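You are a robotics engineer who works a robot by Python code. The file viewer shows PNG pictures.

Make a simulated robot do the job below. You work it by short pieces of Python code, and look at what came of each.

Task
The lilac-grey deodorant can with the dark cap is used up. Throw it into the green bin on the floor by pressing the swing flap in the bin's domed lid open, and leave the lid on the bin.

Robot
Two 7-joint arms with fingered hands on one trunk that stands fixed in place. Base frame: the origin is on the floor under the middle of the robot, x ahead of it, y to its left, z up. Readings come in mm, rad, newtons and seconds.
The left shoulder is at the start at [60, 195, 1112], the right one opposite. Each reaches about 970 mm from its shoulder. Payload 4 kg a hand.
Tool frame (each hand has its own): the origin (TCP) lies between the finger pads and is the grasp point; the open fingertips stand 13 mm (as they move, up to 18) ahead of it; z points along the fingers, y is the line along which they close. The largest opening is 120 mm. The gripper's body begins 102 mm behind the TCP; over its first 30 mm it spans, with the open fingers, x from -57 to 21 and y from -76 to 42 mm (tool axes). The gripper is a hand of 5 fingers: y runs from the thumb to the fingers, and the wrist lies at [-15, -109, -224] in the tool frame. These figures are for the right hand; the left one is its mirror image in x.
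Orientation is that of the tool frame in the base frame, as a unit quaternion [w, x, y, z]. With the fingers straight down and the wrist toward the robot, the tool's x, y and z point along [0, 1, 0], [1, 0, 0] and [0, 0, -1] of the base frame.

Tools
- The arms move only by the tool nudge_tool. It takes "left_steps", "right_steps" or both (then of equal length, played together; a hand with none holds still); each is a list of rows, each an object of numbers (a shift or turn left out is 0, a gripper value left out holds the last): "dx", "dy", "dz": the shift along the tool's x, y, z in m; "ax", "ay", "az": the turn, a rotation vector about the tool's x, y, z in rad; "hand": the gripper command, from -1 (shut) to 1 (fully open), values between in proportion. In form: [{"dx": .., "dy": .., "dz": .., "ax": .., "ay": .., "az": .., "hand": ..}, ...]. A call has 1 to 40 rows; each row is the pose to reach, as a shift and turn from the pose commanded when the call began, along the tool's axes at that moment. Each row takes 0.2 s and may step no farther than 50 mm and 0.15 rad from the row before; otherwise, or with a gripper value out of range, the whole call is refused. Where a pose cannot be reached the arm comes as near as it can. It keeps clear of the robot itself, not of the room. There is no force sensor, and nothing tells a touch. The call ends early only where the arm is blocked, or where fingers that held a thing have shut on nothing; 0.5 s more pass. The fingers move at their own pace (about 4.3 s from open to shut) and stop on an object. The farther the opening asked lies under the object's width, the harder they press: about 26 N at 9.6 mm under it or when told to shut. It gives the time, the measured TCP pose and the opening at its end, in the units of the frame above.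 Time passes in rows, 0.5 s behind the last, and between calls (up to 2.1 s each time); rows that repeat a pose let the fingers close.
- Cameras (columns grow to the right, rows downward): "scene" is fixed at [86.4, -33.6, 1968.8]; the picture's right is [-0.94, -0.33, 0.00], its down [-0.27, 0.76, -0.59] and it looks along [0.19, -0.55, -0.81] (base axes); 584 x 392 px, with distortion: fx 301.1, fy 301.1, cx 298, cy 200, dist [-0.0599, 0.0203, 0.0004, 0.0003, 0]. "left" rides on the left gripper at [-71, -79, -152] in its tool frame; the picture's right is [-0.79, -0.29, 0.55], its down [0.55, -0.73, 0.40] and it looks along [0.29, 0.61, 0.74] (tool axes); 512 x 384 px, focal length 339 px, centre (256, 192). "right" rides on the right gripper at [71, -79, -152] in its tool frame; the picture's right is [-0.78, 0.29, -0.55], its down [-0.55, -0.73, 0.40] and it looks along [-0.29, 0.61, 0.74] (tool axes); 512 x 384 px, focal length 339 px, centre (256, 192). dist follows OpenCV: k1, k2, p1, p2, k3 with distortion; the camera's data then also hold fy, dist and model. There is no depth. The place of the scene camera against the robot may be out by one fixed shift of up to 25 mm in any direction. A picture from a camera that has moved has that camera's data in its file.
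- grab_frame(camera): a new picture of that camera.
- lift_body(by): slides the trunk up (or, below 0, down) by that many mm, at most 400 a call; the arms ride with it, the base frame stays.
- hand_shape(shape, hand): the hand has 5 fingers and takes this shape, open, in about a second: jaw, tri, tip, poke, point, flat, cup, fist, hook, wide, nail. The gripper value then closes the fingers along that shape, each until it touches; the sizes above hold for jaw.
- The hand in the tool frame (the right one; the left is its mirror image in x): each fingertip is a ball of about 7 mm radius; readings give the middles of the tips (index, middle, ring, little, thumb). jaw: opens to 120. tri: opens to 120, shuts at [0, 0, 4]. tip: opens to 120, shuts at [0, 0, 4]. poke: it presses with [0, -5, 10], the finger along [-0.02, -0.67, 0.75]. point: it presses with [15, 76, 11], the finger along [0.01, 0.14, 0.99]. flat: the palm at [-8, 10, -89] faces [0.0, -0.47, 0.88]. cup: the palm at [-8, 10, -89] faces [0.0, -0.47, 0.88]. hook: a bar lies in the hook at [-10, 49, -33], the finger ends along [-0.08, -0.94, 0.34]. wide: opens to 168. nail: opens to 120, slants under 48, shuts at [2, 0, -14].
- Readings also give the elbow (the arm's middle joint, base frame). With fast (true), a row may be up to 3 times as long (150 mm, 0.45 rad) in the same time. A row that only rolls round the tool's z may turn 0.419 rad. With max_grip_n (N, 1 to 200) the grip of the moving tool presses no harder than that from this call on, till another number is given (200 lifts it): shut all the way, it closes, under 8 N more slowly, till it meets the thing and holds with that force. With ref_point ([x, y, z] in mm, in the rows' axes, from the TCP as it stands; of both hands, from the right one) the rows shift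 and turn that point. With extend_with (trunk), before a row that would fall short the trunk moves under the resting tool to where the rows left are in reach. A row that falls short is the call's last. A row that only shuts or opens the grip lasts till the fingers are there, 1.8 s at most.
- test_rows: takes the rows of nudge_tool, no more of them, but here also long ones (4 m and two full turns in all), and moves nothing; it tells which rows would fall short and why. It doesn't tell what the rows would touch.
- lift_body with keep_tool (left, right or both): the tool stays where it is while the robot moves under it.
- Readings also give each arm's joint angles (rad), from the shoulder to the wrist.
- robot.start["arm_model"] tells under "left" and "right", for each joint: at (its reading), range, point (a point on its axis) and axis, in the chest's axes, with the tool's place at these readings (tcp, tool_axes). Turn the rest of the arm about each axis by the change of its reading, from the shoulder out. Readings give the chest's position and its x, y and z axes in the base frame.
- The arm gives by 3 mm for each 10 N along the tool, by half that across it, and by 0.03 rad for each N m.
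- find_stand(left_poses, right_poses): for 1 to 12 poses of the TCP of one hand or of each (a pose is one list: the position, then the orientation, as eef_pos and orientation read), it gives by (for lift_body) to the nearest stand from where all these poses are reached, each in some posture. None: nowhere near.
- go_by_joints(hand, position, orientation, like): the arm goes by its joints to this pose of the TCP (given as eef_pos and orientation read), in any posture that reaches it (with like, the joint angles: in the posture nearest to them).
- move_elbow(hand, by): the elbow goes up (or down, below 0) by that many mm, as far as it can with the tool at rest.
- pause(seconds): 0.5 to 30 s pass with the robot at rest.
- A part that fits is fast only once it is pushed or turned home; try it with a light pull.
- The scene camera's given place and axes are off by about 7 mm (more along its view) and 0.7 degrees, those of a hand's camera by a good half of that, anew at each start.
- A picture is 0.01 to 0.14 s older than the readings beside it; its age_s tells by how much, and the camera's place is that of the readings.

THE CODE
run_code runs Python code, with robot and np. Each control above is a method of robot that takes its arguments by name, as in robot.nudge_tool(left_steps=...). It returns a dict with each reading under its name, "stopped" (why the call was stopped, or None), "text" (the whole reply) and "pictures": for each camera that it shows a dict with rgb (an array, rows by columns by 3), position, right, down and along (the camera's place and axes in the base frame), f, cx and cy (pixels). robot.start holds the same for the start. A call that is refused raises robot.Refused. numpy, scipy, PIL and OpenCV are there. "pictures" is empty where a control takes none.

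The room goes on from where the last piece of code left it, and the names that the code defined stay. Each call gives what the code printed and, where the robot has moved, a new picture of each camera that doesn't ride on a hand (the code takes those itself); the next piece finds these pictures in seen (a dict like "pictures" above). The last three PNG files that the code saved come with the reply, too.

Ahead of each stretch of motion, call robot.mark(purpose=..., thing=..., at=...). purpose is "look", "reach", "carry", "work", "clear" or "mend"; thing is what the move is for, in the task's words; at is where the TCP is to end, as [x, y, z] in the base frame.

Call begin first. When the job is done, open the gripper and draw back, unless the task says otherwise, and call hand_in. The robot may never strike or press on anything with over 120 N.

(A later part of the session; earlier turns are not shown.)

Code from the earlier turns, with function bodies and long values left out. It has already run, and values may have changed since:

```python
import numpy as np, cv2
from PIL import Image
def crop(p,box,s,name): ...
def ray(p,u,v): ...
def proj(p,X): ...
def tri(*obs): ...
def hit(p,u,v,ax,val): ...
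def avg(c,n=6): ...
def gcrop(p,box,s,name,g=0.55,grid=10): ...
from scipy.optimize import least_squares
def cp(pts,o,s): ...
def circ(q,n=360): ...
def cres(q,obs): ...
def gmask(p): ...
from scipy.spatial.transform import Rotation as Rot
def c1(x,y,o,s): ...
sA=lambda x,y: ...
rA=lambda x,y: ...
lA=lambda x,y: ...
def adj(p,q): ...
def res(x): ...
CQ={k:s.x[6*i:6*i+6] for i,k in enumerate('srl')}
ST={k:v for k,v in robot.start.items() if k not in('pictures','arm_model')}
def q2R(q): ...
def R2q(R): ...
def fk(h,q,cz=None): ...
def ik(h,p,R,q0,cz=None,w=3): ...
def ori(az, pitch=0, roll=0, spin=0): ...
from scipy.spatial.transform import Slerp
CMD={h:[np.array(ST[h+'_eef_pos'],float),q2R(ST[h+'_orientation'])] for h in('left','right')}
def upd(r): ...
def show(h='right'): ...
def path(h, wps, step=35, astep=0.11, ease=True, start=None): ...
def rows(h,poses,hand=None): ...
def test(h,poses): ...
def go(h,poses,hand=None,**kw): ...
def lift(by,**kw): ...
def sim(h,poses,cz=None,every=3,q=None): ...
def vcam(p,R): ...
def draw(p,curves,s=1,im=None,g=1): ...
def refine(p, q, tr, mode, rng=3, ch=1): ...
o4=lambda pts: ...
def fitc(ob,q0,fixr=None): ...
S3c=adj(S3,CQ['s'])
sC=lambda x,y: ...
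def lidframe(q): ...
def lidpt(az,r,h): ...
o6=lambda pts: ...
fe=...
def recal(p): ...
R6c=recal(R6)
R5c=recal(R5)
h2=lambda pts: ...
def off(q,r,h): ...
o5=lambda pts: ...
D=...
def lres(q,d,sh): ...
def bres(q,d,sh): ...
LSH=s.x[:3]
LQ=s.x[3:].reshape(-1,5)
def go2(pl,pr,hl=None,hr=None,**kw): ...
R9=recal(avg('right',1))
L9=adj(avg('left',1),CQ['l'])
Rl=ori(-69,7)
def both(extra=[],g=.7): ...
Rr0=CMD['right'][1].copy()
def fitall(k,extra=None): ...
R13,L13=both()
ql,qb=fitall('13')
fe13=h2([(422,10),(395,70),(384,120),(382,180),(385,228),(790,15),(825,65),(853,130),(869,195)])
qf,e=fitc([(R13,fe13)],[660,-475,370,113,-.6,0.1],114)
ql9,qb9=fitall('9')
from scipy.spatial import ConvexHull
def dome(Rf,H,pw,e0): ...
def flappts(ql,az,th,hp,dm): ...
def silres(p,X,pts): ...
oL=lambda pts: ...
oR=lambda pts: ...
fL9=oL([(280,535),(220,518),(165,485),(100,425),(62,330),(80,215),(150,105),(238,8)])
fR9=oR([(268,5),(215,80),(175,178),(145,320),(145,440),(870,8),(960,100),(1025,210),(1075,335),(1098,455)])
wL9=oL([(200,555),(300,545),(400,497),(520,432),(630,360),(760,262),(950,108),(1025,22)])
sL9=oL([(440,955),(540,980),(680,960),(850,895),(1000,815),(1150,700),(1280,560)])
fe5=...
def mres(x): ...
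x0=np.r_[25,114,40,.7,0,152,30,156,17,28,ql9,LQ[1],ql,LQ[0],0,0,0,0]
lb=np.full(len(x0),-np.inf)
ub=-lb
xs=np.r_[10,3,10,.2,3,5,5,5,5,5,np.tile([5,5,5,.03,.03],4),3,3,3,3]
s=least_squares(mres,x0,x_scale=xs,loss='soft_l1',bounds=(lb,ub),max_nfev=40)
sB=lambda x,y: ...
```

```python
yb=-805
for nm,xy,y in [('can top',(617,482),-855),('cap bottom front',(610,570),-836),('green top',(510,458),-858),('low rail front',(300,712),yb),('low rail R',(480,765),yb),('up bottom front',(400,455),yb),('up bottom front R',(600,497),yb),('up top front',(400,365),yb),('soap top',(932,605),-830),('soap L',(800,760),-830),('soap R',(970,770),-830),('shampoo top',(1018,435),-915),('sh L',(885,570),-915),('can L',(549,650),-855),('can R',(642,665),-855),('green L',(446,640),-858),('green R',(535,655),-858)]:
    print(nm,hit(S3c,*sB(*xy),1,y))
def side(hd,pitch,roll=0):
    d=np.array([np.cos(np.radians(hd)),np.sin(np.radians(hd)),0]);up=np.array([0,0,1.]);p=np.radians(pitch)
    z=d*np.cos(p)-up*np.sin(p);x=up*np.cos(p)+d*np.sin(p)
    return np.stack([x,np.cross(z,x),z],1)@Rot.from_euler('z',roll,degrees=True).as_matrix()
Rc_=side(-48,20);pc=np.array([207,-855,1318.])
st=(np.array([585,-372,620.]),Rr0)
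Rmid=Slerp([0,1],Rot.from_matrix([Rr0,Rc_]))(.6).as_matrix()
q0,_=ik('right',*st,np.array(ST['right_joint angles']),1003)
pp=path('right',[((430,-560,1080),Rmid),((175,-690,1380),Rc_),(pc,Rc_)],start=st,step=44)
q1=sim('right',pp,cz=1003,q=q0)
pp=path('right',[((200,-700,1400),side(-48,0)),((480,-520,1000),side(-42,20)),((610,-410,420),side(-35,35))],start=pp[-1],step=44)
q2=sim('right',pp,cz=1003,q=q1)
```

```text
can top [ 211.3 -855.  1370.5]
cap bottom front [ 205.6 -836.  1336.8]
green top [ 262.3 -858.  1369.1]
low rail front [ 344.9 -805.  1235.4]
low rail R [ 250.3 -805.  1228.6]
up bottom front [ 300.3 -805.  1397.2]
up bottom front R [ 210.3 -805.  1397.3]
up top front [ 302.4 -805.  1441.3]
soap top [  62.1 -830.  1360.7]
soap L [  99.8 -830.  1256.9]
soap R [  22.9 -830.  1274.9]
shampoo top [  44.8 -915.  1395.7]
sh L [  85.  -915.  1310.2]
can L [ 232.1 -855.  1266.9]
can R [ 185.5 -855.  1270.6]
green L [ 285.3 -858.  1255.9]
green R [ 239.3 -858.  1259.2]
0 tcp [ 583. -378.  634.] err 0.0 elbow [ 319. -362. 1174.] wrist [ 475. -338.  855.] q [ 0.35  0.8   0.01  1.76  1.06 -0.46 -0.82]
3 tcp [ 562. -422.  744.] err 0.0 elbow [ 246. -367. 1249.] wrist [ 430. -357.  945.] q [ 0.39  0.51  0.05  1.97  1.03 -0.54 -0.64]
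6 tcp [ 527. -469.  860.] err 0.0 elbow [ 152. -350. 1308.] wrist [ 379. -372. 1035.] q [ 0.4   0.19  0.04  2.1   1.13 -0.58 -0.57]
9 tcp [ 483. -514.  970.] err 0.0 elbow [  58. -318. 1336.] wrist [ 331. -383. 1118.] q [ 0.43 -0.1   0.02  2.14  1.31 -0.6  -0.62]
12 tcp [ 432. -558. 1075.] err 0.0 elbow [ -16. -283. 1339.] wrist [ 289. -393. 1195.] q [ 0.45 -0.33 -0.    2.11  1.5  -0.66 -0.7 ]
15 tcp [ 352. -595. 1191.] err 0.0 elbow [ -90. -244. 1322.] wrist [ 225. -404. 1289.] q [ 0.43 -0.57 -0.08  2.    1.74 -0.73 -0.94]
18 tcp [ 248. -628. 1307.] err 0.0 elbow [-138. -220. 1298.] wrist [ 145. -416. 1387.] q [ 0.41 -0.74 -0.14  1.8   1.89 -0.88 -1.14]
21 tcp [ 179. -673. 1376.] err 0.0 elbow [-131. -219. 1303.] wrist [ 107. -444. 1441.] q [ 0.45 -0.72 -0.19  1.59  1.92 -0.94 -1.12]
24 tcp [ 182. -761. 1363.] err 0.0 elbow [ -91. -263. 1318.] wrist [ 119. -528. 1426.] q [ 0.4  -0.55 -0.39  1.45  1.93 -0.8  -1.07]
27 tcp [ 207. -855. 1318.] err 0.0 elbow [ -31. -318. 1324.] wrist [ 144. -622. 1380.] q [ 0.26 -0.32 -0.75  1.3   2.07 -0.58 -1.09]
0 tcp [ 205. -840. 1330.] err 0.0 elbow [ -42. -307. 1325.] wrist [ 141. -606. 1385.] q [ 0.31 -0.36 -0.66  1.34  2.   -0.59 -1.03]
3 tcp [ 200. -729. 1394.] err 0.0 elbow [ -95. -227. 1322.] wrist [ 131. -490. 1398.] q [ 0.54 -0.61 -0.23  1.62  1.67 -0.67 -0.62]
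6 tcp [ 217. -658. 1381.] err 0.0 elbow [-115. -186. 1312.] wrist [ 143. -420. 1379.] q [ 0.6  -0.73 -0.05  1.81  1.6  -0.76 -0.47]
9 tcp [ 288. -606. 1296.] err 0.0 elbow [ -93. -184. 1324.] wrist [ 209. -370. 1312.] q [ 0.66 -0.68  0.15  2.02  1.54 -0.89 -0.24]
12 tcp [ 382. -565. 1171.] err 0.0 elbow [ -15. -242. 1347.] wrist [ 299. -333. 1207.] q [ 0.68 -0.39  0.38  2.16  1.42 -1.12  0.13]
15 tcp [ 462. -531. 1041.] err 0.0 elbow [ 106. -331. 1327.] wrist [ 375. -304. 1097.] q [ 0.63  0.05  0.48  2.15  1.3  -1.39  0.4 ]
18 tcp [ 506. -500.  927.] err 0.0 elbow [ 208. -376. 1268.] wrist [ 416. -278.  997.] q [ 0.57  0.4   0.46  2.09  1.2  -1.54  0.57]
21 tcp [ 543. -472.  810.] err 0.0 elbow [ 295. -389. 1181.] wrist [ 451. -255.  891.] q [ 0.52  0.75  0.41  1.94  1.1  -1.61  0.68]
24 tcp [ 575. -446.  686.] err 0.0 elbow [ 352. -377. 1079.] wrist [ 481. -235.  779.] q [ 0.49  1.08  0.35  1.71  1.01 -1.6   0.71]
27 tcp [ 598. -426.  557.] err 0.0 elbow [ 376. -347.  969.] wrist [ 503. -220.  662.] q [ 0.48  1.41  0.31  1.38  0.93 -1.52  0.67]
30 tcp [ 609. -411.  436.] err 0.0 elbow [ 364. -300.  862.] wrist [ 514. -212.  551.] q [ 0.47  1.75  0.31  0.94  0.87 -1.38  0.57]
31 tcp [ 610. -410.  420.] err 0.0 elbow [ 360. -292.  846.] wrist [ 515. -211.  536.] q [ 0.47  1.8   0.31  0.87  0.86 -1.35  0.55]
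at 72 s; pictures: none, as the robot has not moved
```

```python
robot.mark(purpose='mend',thing="the green bin",at=[594,-372,356])
pr=path('right',[((589,-373,357),Rr0),((594,-372,356),Rr0)],step=5,ease=False)
pl=path('left',[((590,-225,268),Rl)],step=3,ease=False)
go2(pl,pr)
robot.mark(purpose='clear',thing="the bin's domed lid",at=[570,-400,560])
go2([tuple(CMD['left'])],[tuple(CMD['right'])],hl=-.3,hr=-.4)
pr=path('right',[((593,-378,420),Rr0),((570,-400,560),Rr0)],step=18)
pl=path('left',[((588,-220,330),Rl),((520,40,450),ori(-62,10))],step=28)
go2(pl,pr)
qr=np.array([642,-338,288,123.])
R14,L14=both()
```

```text
t 72.9 stopped None pos [588.4, -225.3, 267.3] cmd [ 590. -225.  268.] rot err [ 0.35  0.06 -0.33] open 0.2 elbow [378.3, 127.1, 702.3] q [0.019, 1.95, 0.426, 0.969, -2.232, -0.03, 0.757] chest [-1.9, -2.6, 852.8]
t 72.9 stopped None pos [592.9, -371.2, 355.5] cmd [ 594. -372.  356.] rot err [0.41 0.15 0.58] open 1.2 elbow [370.2, -362.4, 910.0] q [0.428, 1.136, 0.044, 1.541, 0.836, -0.494, -0.679] chest [-1.9, -2.6, 852.8]
t 75.0 stopped None pos [591.5, -224.3, 266.4] cmd [ 590. -225.  268.] rot err [ 0.12  0.02 -0.34] open 41.9 elbow [374.6, 132.7, 698.2] q [0.03, 1.957, 0.435, 0.963, -2.239, -0.03, 0.75] chest [-1.9, -2.7, 852.9]
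t 75.0 stopped None pos [592.5, -371.6, 354.0] cmd [ 594. -372.  356.] rot err [0.11 0.28 0.32] open 36.5 elbow [364.8, -362.8, 909.5] q [0.426, 1.141, 0.042, 1.538, 0.84, -0.501, -0.679] chest [-1.9, -2.7, 852.9]
t 78.9 stopped None pos [520.8, 41.2, 447.6] cmd [520.  40. 450.] rot err [-0.15 -0.05 -0.24] open 41.9 elbow [290.2, 459.8, 799.2] q [0.929, 1.365, 0.724, 2.094, -2.512, 0.297, 0.635] chest [-2.2, -2.1, 852.5]
t 78.9 stopped None pos [569.2, -399.7, 555.5] cmd [ 570. -400.  560.] rot err [0.11 0.28 0.32] open 36.5 elbow [278.8, -349.8, 1078.0] q [0.265, 0.607, -0.157, 1.81, 1.415, -0.29, -1.206] chest [-2.2, -2.1, 852.5]
at 80 s; pictures: scene, a.png, b.png
```

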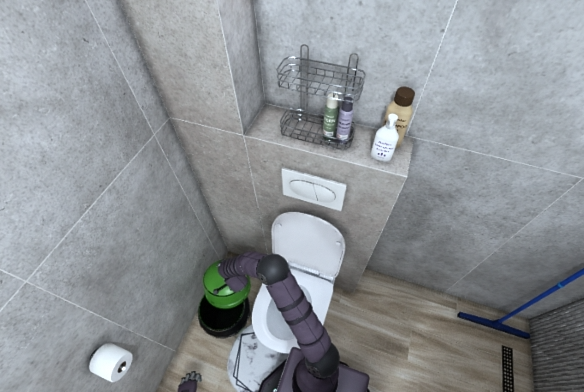

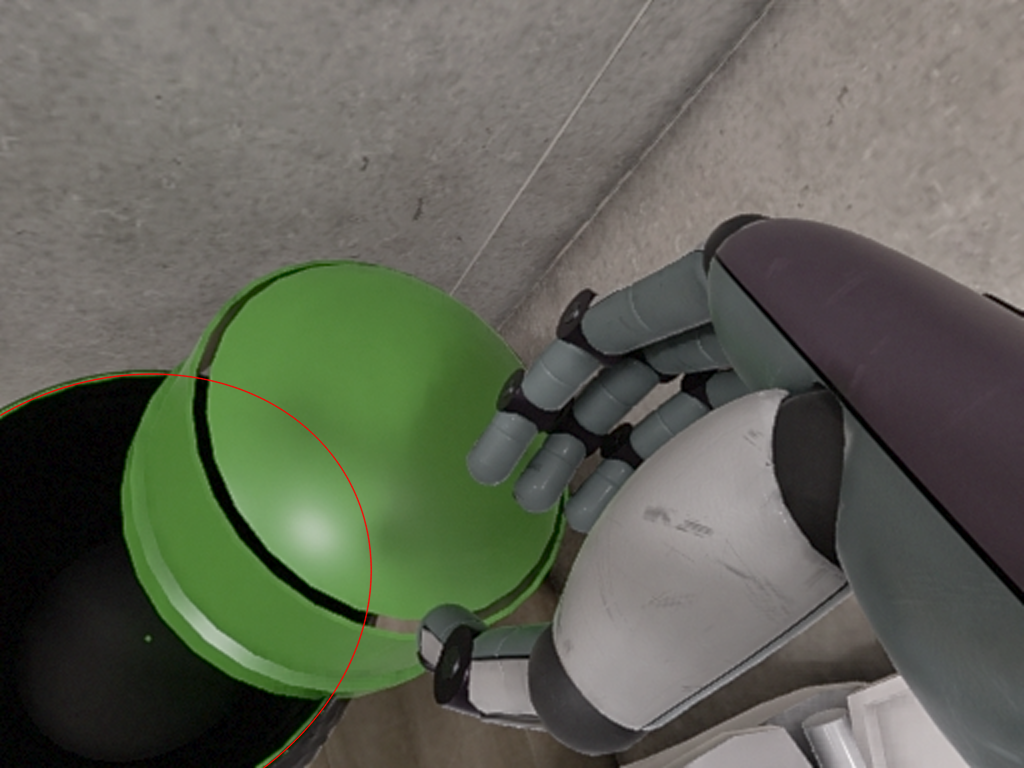

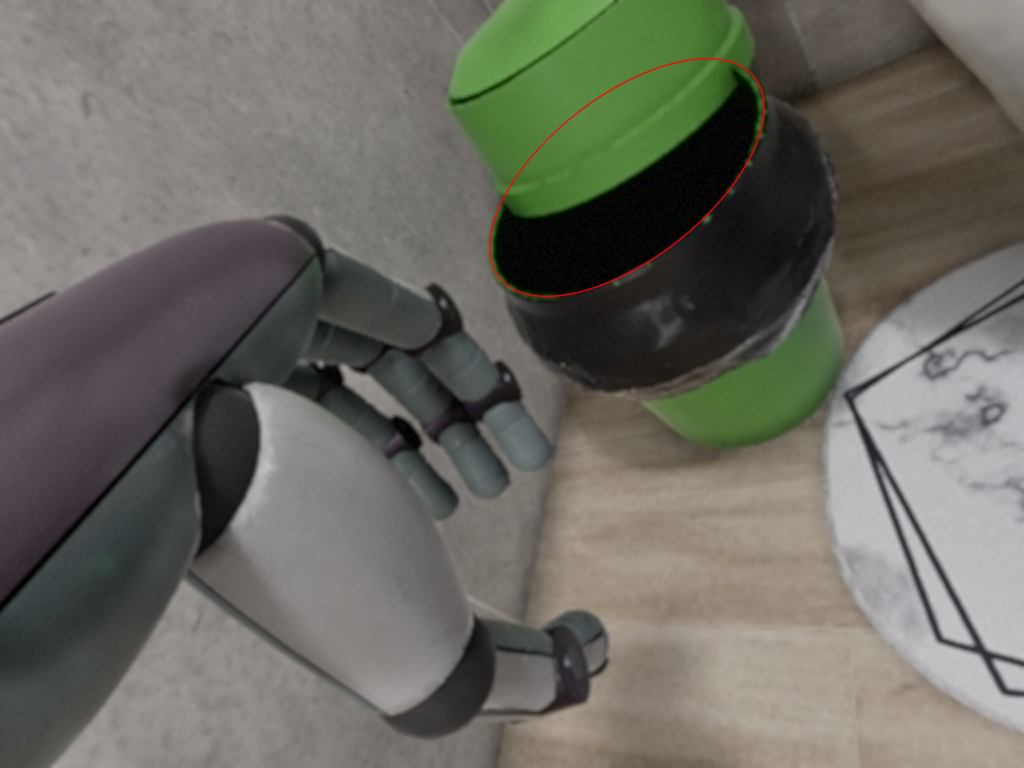

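```python
def sync():
    for h in CMD: CMD[h]=[np.array(ST[h+'_eef_pos'],float),q2R(ST[h+'_orientation'])]
robot.mark(purpose='reach',thing="the lilac-grey deodorant can",at=[208,-855,1318])
lift(150)
Rv=side(-62,20);Rmid=Slerp([0,1],Rot.from_matrix([CMD['right'][1],Rv]))(.62).as_matrix()
pp=path('right',[((400,-540,1110),Rmid),((222,-670,1345),Rv)],step=42)
sim('right',pp,every=6)
go('right',pp,hand=.3);sync()
R15=recal(avg('right',2));print(ST['right_fingertips'])
Image.fromarray(draw(R15,[],2,g=.9)).save('a.png')
```

```text
t 83.2 stopped None pos [570.2, -398.6, 705.9] cmd [ 570.2 -398.6  705.9] rot err [0. 0. 0.] open 36.5 elbow [281.3, -351.2, 1230.5] q [0.279, 0.609, -0.14, 1.808, 1.408, -0.297, -1.204] chest [-1.7, -1.5, 1003.7]
0 tcp [ 567. -402.  718.] err 0.0 elbow [ 271. -352. 1239.] wrist [ 460. -362.  939.] q [ 0.27  0.57 -0.13  1.84  1.37 -0.32 -1.14]
6 tcp [ 500. -460.  910.] err 0.0 elbow [ 105. -330. 1328.] wrist [ 359. -346. 1081.] q [ 0.23  0.03 -0.08  2.16  1.31 -0.66 -0.71]
12 tcp [ 404. -537. 1103.] err 0.0 elbow [ -41. -290. 1331.] wrist [ 290. -345. 1214.] q [ 0.24 -0.4  -0.02  2.15  1.51 -1.   -0.65]
18 tcp [ 275. -633. 1285.] err 0.0 elbow [ -88. -258. 1321.] wrist [ 237. -396. 1355.] q [ 0.34 -0.56 -0.01  1.82  1.59 -1.26 -0.63]
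21 tcp [ 222. -670. 1345.] err 0.0 elbow [ -82. -256. 1324.] wrist [ 217. -429. 1407.] q [ 0.38 -0.54 -0.05  1.64  1.6  -1.32 -0.63]
t 89.3 stopped None pos [221.3, -670.1, 1346.5] cmd [ 222. -670. 1345.] rot err [ 0.12  0.47 -0.13] open 76.8 elbow [-80.8, -259.8, 1321.1] q [0.351, -0.539, -0.047, 1.627, 1.583, -1.344, -0.639] chest [-2.7, -3.9, 1002.4]
[[6.2, 45.0, 4.7], [-10.8, 46.8, 4.0], [-28.2, 45.5, 0.1], [-41.5, 49.0, -15.0], [-0.7, -46.9, 3.8]]
at 91 s; pictures: scene, a.png
```

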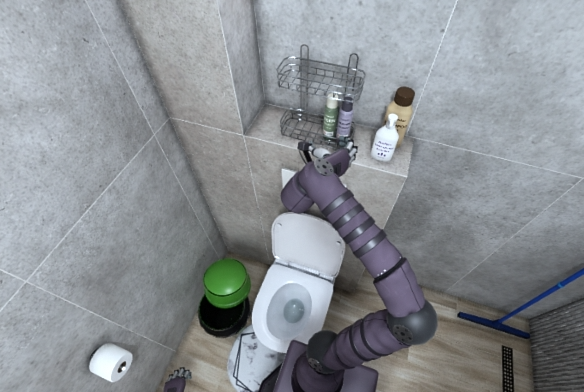

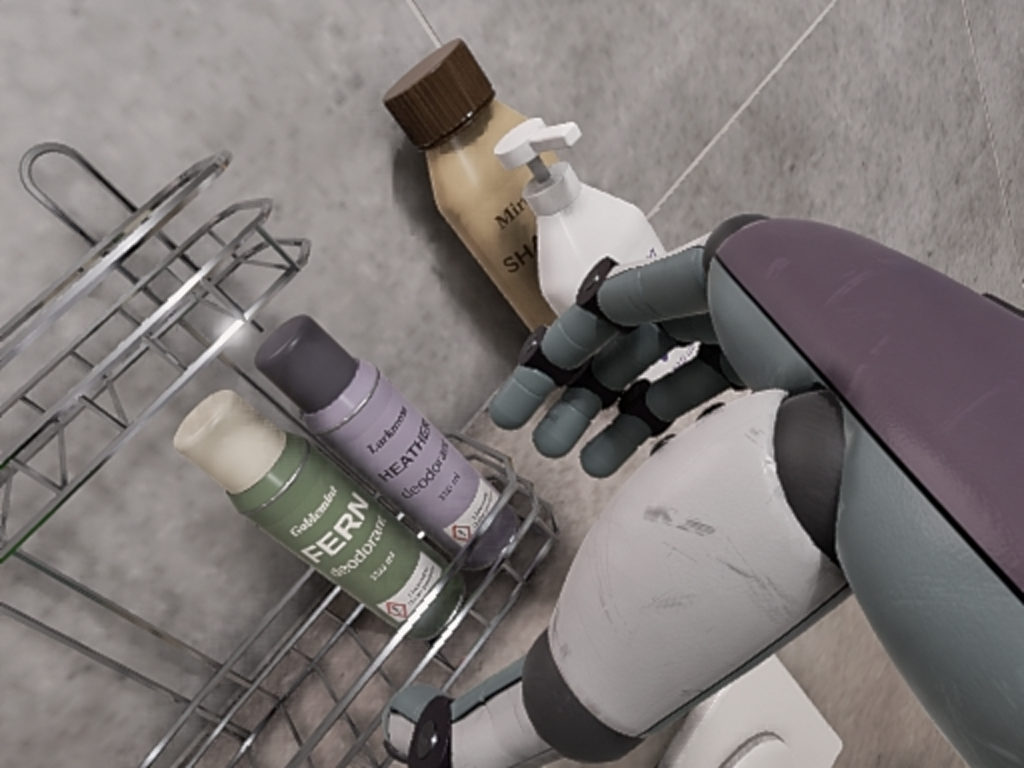

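```python
S15=adj(seen['scene'],CQ['s'])
tp=CMD['right'][0]+np.array(ST['right_fingertips'])@CMD['right'][1].T
im=gcrop(S15,(270,80,420,200),9,None,g=.9)
for uv in proj(S15,tp): cv2.circle(im,(int((uv[0]-270+.5)*9),int((uv[1]-80+.5)*9)),3,(255,0,0),-1)
Image.fromarray(im).save('a.png')
im=gcrop(R15,(70,60,300,350),5,None,g=.8,grid=20)
for uv in proj(R15,tp): cv2.circle(im,(int((uv[0]-70+.5)*5),int((uv[1]-60+.5)*5)),3,(255,0,0),-1)
Image.fromarray(im).save('b.png')
H=lambda x,y:c1(x,y,(0,0),2)
for nm,a,b in [('can top',(617,482),(281,342)),('green top',(510,458),(204,419)),('pump top',(932,603),(519,136)),('shampoo top',(1018,435),(422,70))]: print(nm,tri((S3c,*sB(*a)),(R15,*H(*b))))
print(R15['position'])
```

```text
can top (array([ 206.2, -843.7, 1375.9]), [4.2, 4.2])
green top (array([ 255.4, -848.3, 1374.1]), [5.2, 5.2])
pump top (array([  61.7, -806.5, 1376.3]), [2.9, 2.9])
shampoo top (array([  44.7, -880.6, 1415.1]), [3.0, 3.0])
[ 234.106 -525.682 1466.43 ]
at 91 s; pictures: a.png, b.png
```

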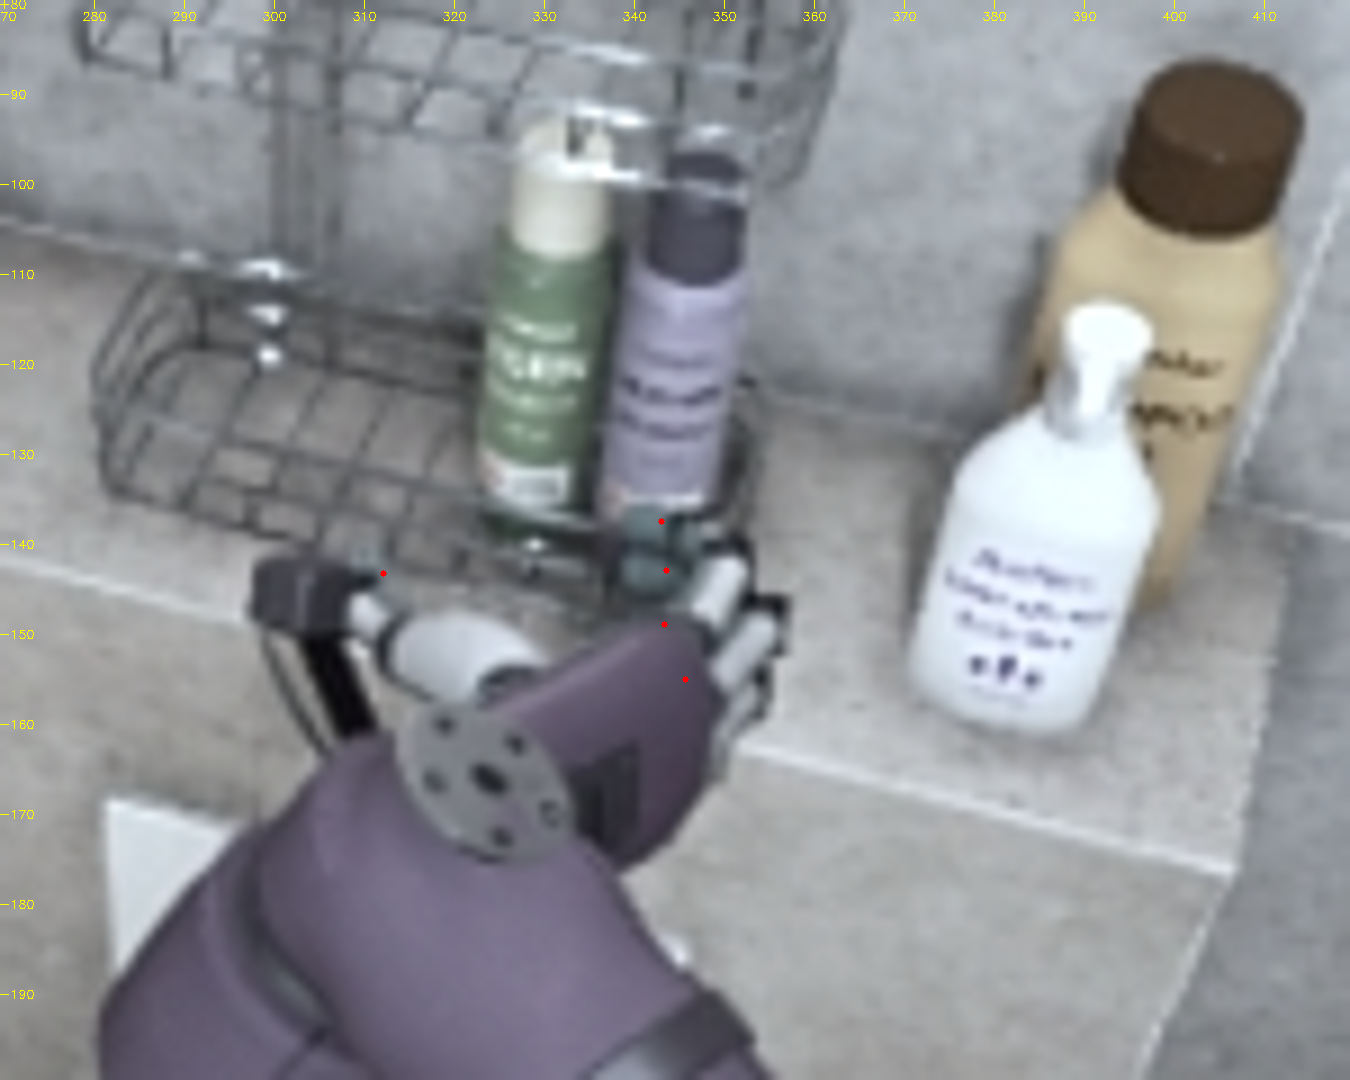

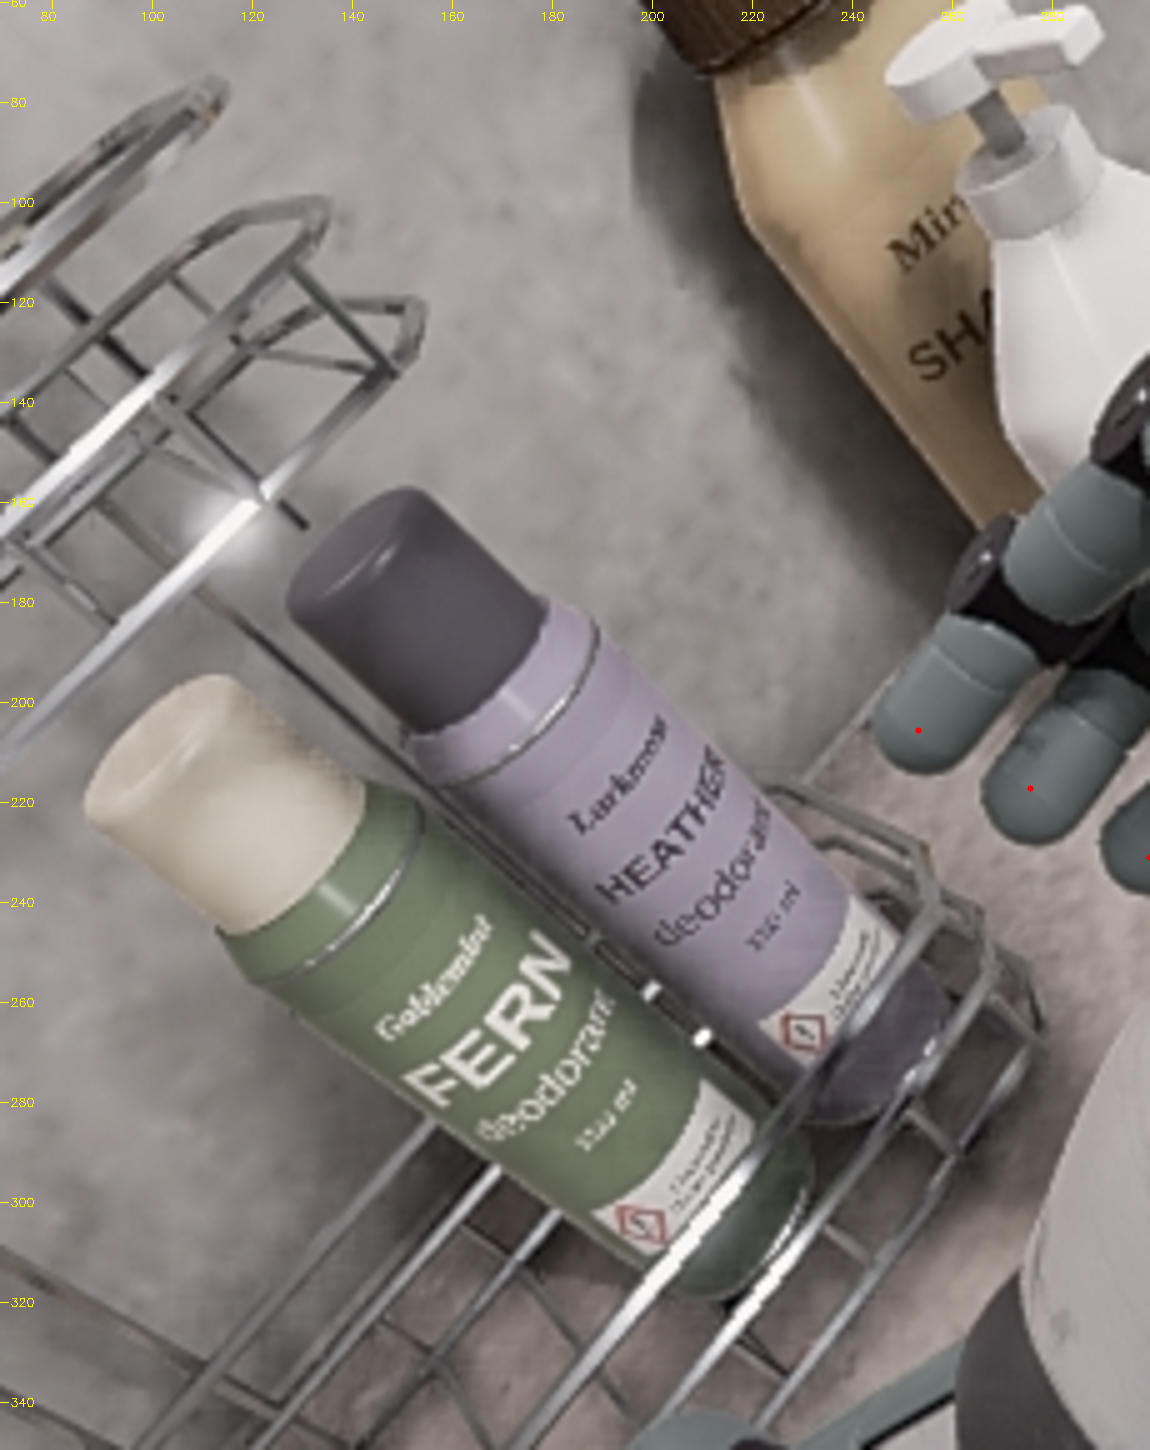

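```python
SL=dict(S3c);SL['cx']=298-2.2;SL['cy']=200.
B5=lambda x,y:c1(x,y,(70,60),5);A9=lambda x,y:c1(x,y,(270,80),9)
for nm,a,b in [('can top',sB(618,484),B5(348,545)),('cap low front',A9(688,284),B5(497,698)),('green top',sB(511,459),B5(155,742)),('green cap low front',A9(556,257),B5(315,887)),('hazard',sB(548,742),B5(803,1035)),('hazard g',sB(453,720),B5(640,1222)),('pump top',A9(1106,326),B5(925,62)),('shampoo top',A9(1216,112),H(423,70))]: print(nm,tri((SL,*a),(R15,*b)))
def xline(*obs):
    # line parallel to x: solve y,z
    A=[];b=[]
    for p,uv in obs:
        o,d=ray(p,*uv);n=np.array([d[2],-d[1]]);n/=np.linalg.norm(n);A.append(n);b.append(n@o[1:])
    x,*_=np.linalg.lstsq(np.array(A),np.array(b),rcond=None);return x.round(1),(np.array(A)@x-b).round(1)
print('low top rail',xline((SL,sB(300,712)),(SL,sB(420,737)),(R15,B5(700,1225)),(R15,B5(540,1418)),(R15,B5(850,1035))))
print('low bottom rail',xline((SL,sB(300,770)),(SL,sB(520,826)),(R15,B5(780,1395)),(R15,B5(900,1230))))
print('up bottom rail',xline((SL,sB(380,450)),(SL,sB(570,490)),(R15,B5(60,690)),(R15,B5(220,535)),(R15,B5(340,420))))
print('up top rail',xline((SL,sB(400,365)),(SL,sB(540,391)),(R15,B5(20,270)),(R15,B5(150,160))))
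print('ledge back',xline((SL,sB(740,678)),(SL,sB(150,540)),(R15,B5(850,730)),(R15,H(700,160))))
```

```text
can top (array([ 202.1, -849.4, 1374.6]), [1.0, 1.0])
cap low front (array([ 202.5, -842.5, 1333.4]), [1.1, 1.1])
green top (array([ 252.2, -853.9, 1372.7]), [1.7, 1.7])
green cap low front (array([ 250.9, -837. , 1336.5]), [1.2, 1.2])
hazard (array([ 213. , -822.1, 1239.4]), [0.8, 0.8])
hazard g (array([ 262.6, -823.6, 1239.1]), [0.4, 0.4])
pump top (array([  57. , -821.7, 1369.2]), [0.1, 0.1])
shampoo top (array([  39.7, -886.5, 1412.9]), [1.6, 1.6])
low top rail (array([-782.1, 1260.4]), array([ 0.8, -0.8,  0.4, -0.2, -0.1]))
low bottom rail (array([-825.8, 1176.8]), array([-0.7,  0.6,  0.7, -0.5]))
up bottom rail (array([-799.9, 1403. ]), array([-0.,  0., -0., -0.,  0.]))
up top rail (array([-798.2, 1447.9]), array([ 0.4, -0.4, -0.2,  0.2]))
ledge back (array([-966.5, 1187.3]), array([ 1.5, -1.6, -1.4,  1.5]))
at 91 s; pictures: none, as the robot has not moved
```

```python
def cylres(c,r,p,pts):
    out=[]
    for uv in pts:
        o,d=ray(p,*uv);n=np.array([d[1],-d[0]]);n/=np.linalg.norm(n);out.append(abs(n@(np.array(c)-o[:2]))-r)
    return out
for nm,pts,y in [('lilac',[B5(650,672),B5(760,790),B5(860,905),B5(500,835),B5(620,950),B5(740,1055)],-851),('cap',[B5(470,525),B5(520,575),B5(330,660),B5(390,715)],-851),('green',[B5(520,895),B5(650,1015),B5(340,1048),B5(560,1210)],-853)]:
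    s=least_squares(lambda x:cylres([x[0],y],x[1],R15,pts),[202 if nm!='green' else 252,22]);print(nm,s.x,np.round(s.fun,1))
print('ring',hit(R15,*B5(545,720),1,-828),'cap low',hit(R15,*B5(497,698),1,-833),'bottom',hit(R15,*B5(905,1090),1,-829),'top',hit(R15,*B5(348,545),1,-851))
print('low rails',hit(R15,*B5(850,1035),1,-799),hit(R15,*B5(900,1230),1,-799),'end',hit(R15,*B5(915,852),2,1247),hit(R15,*B5(810,795),2,1247),'up end',hit(R15,*B5(415,350),2,1403),hit(R15,*B5(420,305),2,1403))
print('soap',[hit(R15,*H(*xy),1,-822) for xy in [(538,215),(540,280),(555,312),(645,210)]],'spout',hit(R15,*H(572,130),2,1366))
T=vcam(np.zeros(3),np.eye(3));T=adj(T,CQ['r'])
print('index',[hit(T,*H(*xy),0,x) for xy,x in [((510,410),6),((540,368),8),((598,300),11),((735,272),14)]])
print('thumb',[hit(T,*H(*xy),0,x) for xy,x in [((418,715),-1),((445,735),-2),((580,690),-5),((790,490),-10)]])
```

```text
lilac [200.579  22.556] [ 1.1  0.4 -1.5 -0.8  0.5  0.3]
cap [200.614  18.49 ] [-0.1  0.1 -0.1  0.1]
green [251.488  22.228] [ 0.6 -0.6  0.  -0. ]
ring [ 201.6 -828.  1329.9] cap low [ 204.4 -833.  1338.1] bottom [ 205.5 -829.  1200. ] top [ 201.1 -851.  1373.6]
low rails [ 207.9 -799.  1246.9] [ 230.3 -799.  1203.3] end [ 167.4 -821.3 1247. ] [ 166.2 -868.8 1247. ] up end [ 177.1 -798.5 1403. ] [ 166.8 -819.  1403. ]
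soap [array([  65.6, -822. , 1331.8]), array([  86.6, -822. , 1305.3]), array([  90.4, -822. , 1285. ]), array([   4.9, -822. , 1284.1])] spout [  49.  -782.6 1366. ]
index [array([ 6. , 46. ,  6.1]), array([ 8. , 53.9, -9.3]), array([ 11. ,  61.5, -37.8]), array([ 14. ,  26. , -92.6])]
thumb [array([ -1. , -43.8,   8.7]), array([ -2. , -48.2,  -6.4]), array([ -5. , -39.9, -47.2]), array([-10. ,  -6.4, -87.2])]
at 91 s; pictures: none, as the robot has not moved
```

```python
def seg(a,ra,b,rb,n=7): return [np.r_[np.array(a)*(1-t)+np.array(b)*t,ra*(1-t)+rb*t] for t in np.linspace(0,1,n)]
def handm(w):
    o=[];y=w/2+7.5
    for x,dz,dy in [(6,0,0),(-11,0,3),(-27,-5,2),(-42,-20,0)]:
        sp=(x+18)/24*1.
        tip=(x,y,5+dz);dip=(x+sp,y+9+dy/2,-9+dz);pip=(x+3*sp,61+dy+(w-77)*.3,-38+dz*.6);m=(x+5*sp,28,-92)
        o+=seg(tip,7.5,dip,9,4)+seg(dip,9,pip,10.5)+seg(pip,10.5,m,12)+seg(m,13,(x*.6-7,-25,-135),20)
    o+=seg((0,-y,4),8,(-2,-y-3,-8),10,3)+seg((-2,-y-3,-8),10,(-5,-40-(w-77)*.25,-47),14)+seg((-5,-40-(w-77)*.25,-47),16,(-8,-10,-90),24)
    o+=seg((-15,-35,-135),32,(-15,-67,-168),45,3)+seg((-15,-67,-168),48,(-15,-109,-224),60,3)+[np.array([71,-79,-152,22.])]
    return np.array(o)
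def dcyl(X,c,r,z0,z1):
    dr=np.hypot(X[:,0]-c[0],X[:,1]-c[1])-r;dz=np.maximum(z0-X[:,2],X[:,2]-z1)
    return np.where((dr>0)&(dz>0),np.hypot(dr,dz),np.maximum(dr,dz))
def dbox(X,lo,hi):
    d=np.maximum(np.array(lo)-X,X-np.array(hi));return np.linalg.norm(np.maximum(d,0),axis=1)+np.minimum(d.max(1),0)
def dpoly(X,P_):
    out=np.full(len(X),1e9)
    for a,b in zip(P_[:-1],P_[1:]):
        a=np.array(a,float);b=np.array(b,float);t=np.clip((X-a)@(b-a)/((b-a)@(b-a)),0,1);out=np.minimum(out,np.linalg.norm(X-a-np.outer(t,b-a),axis=1))
    return out
CAN=np.array([201,-851.]);GRN=np.array([251.5,-853])
rail=lambda z:[(420,-799,z),(190,-799,z),(174,-805,z),(166,-821,z),(166,-872,z),(174,-888,z),(190,-895,z),(420,-895,z)]
OB={'green':lambda X:np.minimum(dcyl(X,GRN,22.3,1200,1334),dcyl(X,GRN,18.5,1330,1374)),
'low':lambda X:np.minimum(dpoly(X,rail(1247)),dpoly(X,rail(1225)))-2,'up':lambda X:dbox(X,(166,-895,1403),(430,-799,1448))-2,
'soap':lambda X:np.minimum(np.minimum(dbox(X,(10,-845,1190),(95,-797,1305)),dcyl(X,(56,-821),17,1300,1372)),dbox(X,(42,-821,1358),(62,-778,1372))),
'shampoo':lambda X:dbox(X,(0,-915,1190),(84,-862,1400)),'ledge':lambda X:dbox(X,(-45,-990,0),(900,-766,1198))}
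def canpts():
    t=np.linspace(0,2*np.pi,36,endpoint=False);return np.array([[CAN[0]+r*np.cos(a),CAN[1]+r*np.sin(a),z] for z in np.arange(1202,1375,2.) for r in [22.3 if z<1333 else 18.5] for a in t])
def chk(poses,w,held=None):
    Hm=handm(w)
    for p,R in poses:
        X=Hm[:,:3]@R.T+p;d={k:round(float((f(X)-Hm[:,3]).min())) for k,f in OB.items()}
        if held is None:
            dd=np.minimum(dcyl(X,CAN,22.3,1200,1334),dcyl(X,CAN,18.5,1330,1374))-Hm[:,3];d['canF']=round(float(dd[:100].min()));d['canT']=round(float(dd[100:].min()));print(p.round(),d)
        else:
            Y=held@R.T+p;print(p.round(),d,'CAN',{k:round(float(OB[k](Y).min())) for k in('green','low','up','ledge')})
Rc_=side(-52,18);pc=np.r_[CAN,1318]-Rc_[:,2]*2
ap=path('right',[((203,-770,1327),side(-60,18)),((197,-822,1320),side(-56,18)),(pc,Rc_)],step=14)
chk(ap,77);print();chk([(pc,Rc_)],45)
held=(canpts()-pc)@Rc_
def tilt(a,d,ay=0):
    Rx=Rot.from_euler('xy',[-a,ay],degrees=True).as_matrix();b=np.r_[CAN,1202.];return (b+d+Rx@(pc-b),Rx@Rc_)
ex=path('right',[tilt(1,[-2,1,9]),tilt(14,[-4,4,16]),tilt(27,[-5,5,24]),tilt(29,[-6,16,52]),tilt(29,[-6,40,80]),tilt(24,[0,110,100])],start=(pc,Rc_),step=14,astep=.07)
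print();chk(ex,45,held)
```

```text
[ 220. -674. 1345.] {'green': 137, 'low': 125, 'up': 101, 'soap': 123, 'shampoo': 178, 'ledge': 138, 'canF': 121, 'canT': 174}
[ 218. -683. 1343.] {'green': 130, 'low': 116, 'up': 95, 'soap': 114, 'shampoo': 170, 'ledge': 131, 'canF': 113, 'canT': 165}
[ 216. -696. 1341.] {'green': 119, 'low': 105, 'up': 86, 'soap': 102, 'shampoo': 157, 'ledge': 123, 'canF': 100, 'canT': 153}
[ 213. -708. 1338.] {'green': 110, 'low': 94, 'up': 78, 'soap': 90, 'shampoo': 145, 'ledge': 114, 'canF': 88, 'canT': 140}
[ 211. -721. 1336.] {'green': 100, 'low': 83, 'up': 70, 'soap': 79, 'shampoo': 133, 'ledge': 106, 'canF': 76, 'canT': 128}
[ 209. -733. 1333.] {'green': 91, 'low': 73, 'up': 64, 'soap': 68, 'shampoo': 121, 'ledge': 99, 'canF': 64, 'canT': 115}
[ 207. -746. 1331.] {'green': 83, 'low': 64, 'up': 60, 'soap': 58, 'shampoo': 109, 'ledge': 93, 'canF': 53, 'canT': 103}
[ 205. -759. 1329.] {'green': 76, 'low': 56, 'up': 57, 'soap': 47, 'shampoo': 98, 'ledge': 88, 'canF': 42, 'canT': 90}
[ 203. -772. 1327.] {'green': 70, 'low': 49, 'up': 56, 'soap': 36, 'shampoo': 87, 'ledge': 86, 'canF': 32, 'canT': 78}
[ 201. -784. 1325.] {'green': 59, 'low': 45, 'up': 56, 'soap': 24, 'shampoo': 76, 'ledge': 84, 'canF': 22, 'canT': 66}
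[ 199. -797. 1323.] {'green': 48, 'low': 40, 'up': 54, 'soap': 16, 'shampoo': 64, 'ledge': 82, 'canF': 15, 'canT': 54}
[ 198. -810. 1321.] {'green': 36, 'low': 36, 'up': 53, 'soap': 8, 'shampoo': 53, 'ledge': 80, 'canF': 10, 'canT': 43}
[ 197. -823. 1320.] {'green': 24, 'low': 34, 'up': 51, 'soap': 7, 'shampoo': 42, 'ledge': 79, 'canF': 9, 'canT': 32}
[ 198. -836. 1319.] {'green': 13, 'low': 33, 'up': 47, 'soap': 7, 'shampoo': 33, 'ledge': 78, 'canF': 11, 'canT': 23}
[ 199. -845. 1319.] {'green': 5, 'low': 32, 'up': 45, 'soap': 8, 'shampoo': 29, 'ledge': 78, 'canF': 14, 'canT': 18}
[ 200. -850. 1319.] {'green': 1, 'low': 32, 'up': 44, 'soap': 8, 'shampoo': 27, 'ledge': 78, 'canF': 16, 'canT': 16}

[ 200. -850. 1319.] {'green': 2, 'low': 27, 'up': 44, 'soap': 9, 'shampoo': 37, 'ledge': 78, 'canF': 0, 'canT': 0}

[ 199. -848. 1324.] {'green': 3, 'low': 33, 'up': 40, 'soap': 9, 'shampoo': 36, 'ledge': 83} CAN {'green': 7, 'low': 10, 'up': 21, 'ledge': 9}
[ 197. -844. 1328.] {'green': 7, 'low': 37, 'up': 41, 'soap': 8, 'shampoo': 37, 'ledge': 87} CAN {'green': 8, 'low': 8, 'up': 17, 'ledge': 13}
[ 197. -836. 1330.] {'green': 13, 'low': 39, 'up': 45, 'soap': 8, 'shampoo': 40, 'ledge': 89} CAN {'green': 9, 'low': 8, 'up': 14, 'ledge': 14}
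[ 196. -826. 1331.] {'green': 21, 'low': 40, 'up': 47, 'soap': 9, 'shampoo': 45, 'ledge': 90} CAN {'green': 10, 'low': 7, 'up': 12, 'ledge': 14}
[ 196. -817. 1331.] {'green': 28, 'low': 40, 'up': 46, 'soap': 10, 'shampoo': 51, 'ledge': 89} CAN {'green': 10, 'low': 7, 'up': 12, 'ledge': 15}
[ 195. -809. 1330.] {'green': 35, 'low': 41, 'up': 46, 'soap': 11, 'shampoo': 56, 'ledge': 85} CAN {'green': 11, 'low': 6, 'up': 12, 'ledge': 15}
[ 195. -801. 1330.] {'green': 42, 'low': 41, 'up': 46, 'soap': 11, 'shampoo': 61, 'ledge': 82} CAN {'green': 11, 'low': 6, 'up': 12, 'ledge': 16}
[ 195. -794. 1329.] {'green': 48, 'low': 42, 'up': 46, 'soap': 12, 'shampoo': 67, 'ledge': 79} CAN {'green': 11, 'low': 6, 'up': 17, 'ledge': 17}
[ 194. -787. 1334.] {'green': 55, 'low': 48, 'up': 42, 'soap': 14, 'shampoo': 72, 'ledge': 83} CAN {'green': 12, 'low': 5, 'up': 21, 'ledge': 23}
[ 194. -781. 1348.] {'green': 61, 'low': 63, 'up': 27, 'soap': 19, 'shampoo': 77, 'ledge': 98} CAN {'green': 14, 'low': 5, 'up': 20, 'ledge': 38}
[ 194. -773. 1361.] {'green': 70, 'low': 76, 'up': 17, 'soap': 30, 'shampoo': 84, 'ledge': 112} CAN {'green': 16, 'low': 9, 'up': 20, 'ledge': 51}
[ 194. -765. 1372.] {'green': 78, 'low': 89, 'up': 13, 'soap': 42, 'shampoo': 91, 'ledge': 125} CAN {'green': 20, 'low': 12, 'up': 19, 'ledge': 62}
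[ 194. -755. 1382.] {'green': 84, 'low': 101, 'up': 16, 'soap': 49, 'shampoo': 100, 'ledge': 138} CAN {'green': 26, 'low': 21, 'up': 23, 'ledge': 72}
[ 194. -745. 1389.] {'green': 92, 'low': 111, 'up': 26, 'soap': 54, 'shampoo': 110, 'ledge': 148} CAN {'green': 33, 'low': 32, 'up': 29, 'ledge': 78}
[ 195. -733. 1395.] {'green': 101, 'low': 121, 'up': 34, 'soap': 62, 'shampoo': 121, 'ledge': 158} CAN {'green': 42, 'low': 43, 'up': 36, 'ledge': 84}
[ 196. -721. 1401.] {'green': 111, 'low': 132, 'up': 46, 'soap': 72, 'shampoo': 133, 'ledge': 165} CAN {'green': 53, 'low': 54, 'up': 45, 'ledge': 90}
[ 198. -707. 1405.] {'green': 122, 'low': 142, 'up': 59, 'soap': 83, 'shampoo': 146, 'ledge': 172} CAN {'green': 65, 'low': 63, 'up': 56, 'ledge': 97}
[ 199. -697. 1407.] {'green': 130, 'low': 149, 'up': 69, 'soap': 93, 'shampoo': 156, 'ledge': 177} CAN {'green': 75, 'low': 69, 'up': 65, 'ledge': 102}
[ 200. -692. 1408.] {'green': 134, 'low': 152, 'up': 75, 'soap': 97, 'shampoo': 161, 'ledge': 180} CAN {'green': 80, 'low': 72, 'up': 70, 'ledge': 105}
at 91 s; pictures: none, as the robot has not moved
```

```python
for hd in (-48,-44,-40):
  for pt in (18,24):
    for w in (66,45):
        R=side(hd,pt);print(hd,pt,w,end=' ');chk([(np.r_[CAN,1319]-R[:,2]*2,R)],w)
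```

```text
-48 18 66 [ 200. -850. 1320.] {'green': 3, 'low': 31, 'up': 43, 'soap': 3, 'shampoo': 27, 'ledge': 79, 'canF': 11, 'canT': 10}
-48 18 45 [ 200. -850. 1320.] {'green': 4, 'low': 28, 'up': 43, 'soap': 3, 'shampoo': 33, 'ledge': 79, 'canF': 0, 'canT': 0}
-48 24 66 [ 200. -850. 1320.] {'green': 3, 'low': 34, 'up': 34, 'soap': 5, 'shampoo': 26, 'ledge': 82, 'canF': 11, 'canT': 10}
-48 24 45 [ 200. -850. 1320.] {'green': 4, 'low': 32, 'up': 34, 'soap': 5, 'shampoo': 33, 'ledge': 82, 'canF': 0, 'canT': 0}
-44 18 66 [ 200. -850. 1320.] {'green': 6, 'low': 30, 'up': 43, 'soap': -1, 'shampoo': 24, 'ledge': 79, 'canF': 11, 'canT': 10}
-44 18 45 [ 200. -850. 1320.] {'green': 6, 'low': 28, 'up': 43, 'soap': -1, 'shampoo': 30, 'ledge': 79, 'canF': 0, 'canT': 0}
-44 24 66 [ 200. -850. 1320.] {'green': 6, 'low': 34, 'up': 34, 'soap': 1, 'shampoo': 23, 'ledge': 82, 'canF': 11, 'canT': 10}
-44 24 45 [ 200. -850. 1320.] {'green': 6, 'low': 32, 'up': 34, 'soap': 1, 'shampoo': 29, 'ledge': 82, 'canF': 0, 'canT': 0}
-40 18 66 [ 200. -850. 1320.] {'green': 9, 'low': 30, 'up': 44, 'soap': -5, 'shampoo': 22, 'ledge': 79, 'canF': 11, 'canT': 10}
-40 18 45 [ 200. -850. 1320.] {'green': 8, 'low': 28, 'up': 44, 'soap': -5, 'shampoo': 27, 'ledge': 79, 'canF': 0, 'canT': 0}
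-40 24 66 [ 200. -850. 1320.] {'green': 9, 'low': 34, 'up': 35, 'soap': -1, 'shampoo': 20, 'ledge': 82, 'canF': 11, 'canT': 10}
-40 24 45 [ 200. -850. 1320.] {'green': 8, 'low': 32, 'up': 35, 'soap': -1, 'shampoo': 26, 'ledge': 82, 'canF': 0, 'canT': 0}
at 91 s; pictures: none, as the robot has not moved
```

```python
pp=path('right',[((203,-785,1326),side(-54,21))],step=22)
go('right',pp,hand=.16);sync()
R16=recal(avg('right',2));print(ST['right_fingertips'])
def cancurves(c,col): return [(circ(np.r_[c,z,r]),col) for z,r in [(1200,22.3),(1330,22.3),(1338,18.5),(1372,18.5)]]
cur=lambda:cancurves(CAN,(255,0,0))+cancurves(GRN,(255,255,0))+[(rail(1247),(0,255,255)),(rail(1403),(0,255,255))]+[(circ(np.array([57,-821.7,1369,12.])),(255,0,0))]
Image.fromarray(draw(R16,cur(),3,g=.9)).save('a.png')
```

```text
t 94.3 stopped None pos [204.5, -787.7, 1325.0] cmd [ 203. -785. 1326.] rot err [-0.19 -0.24  0.12] open 68.9 elbow [-69.2, -297.8, 1317.0] q [0.222, -0.473, -0.457, 1.463, 1.679, -0.935, -0.824] chest [-2.9, -4.3, 1002.5]
[[5.4, 41.9, 5.4], [-11.2, 41.5, 3.5], [-27.8, 41.4, 1.0], [-42.4, 45.0, -15.1], [-0.2, -42.5, 3.9]]
at 96 s; pictures: scene, a.png
```

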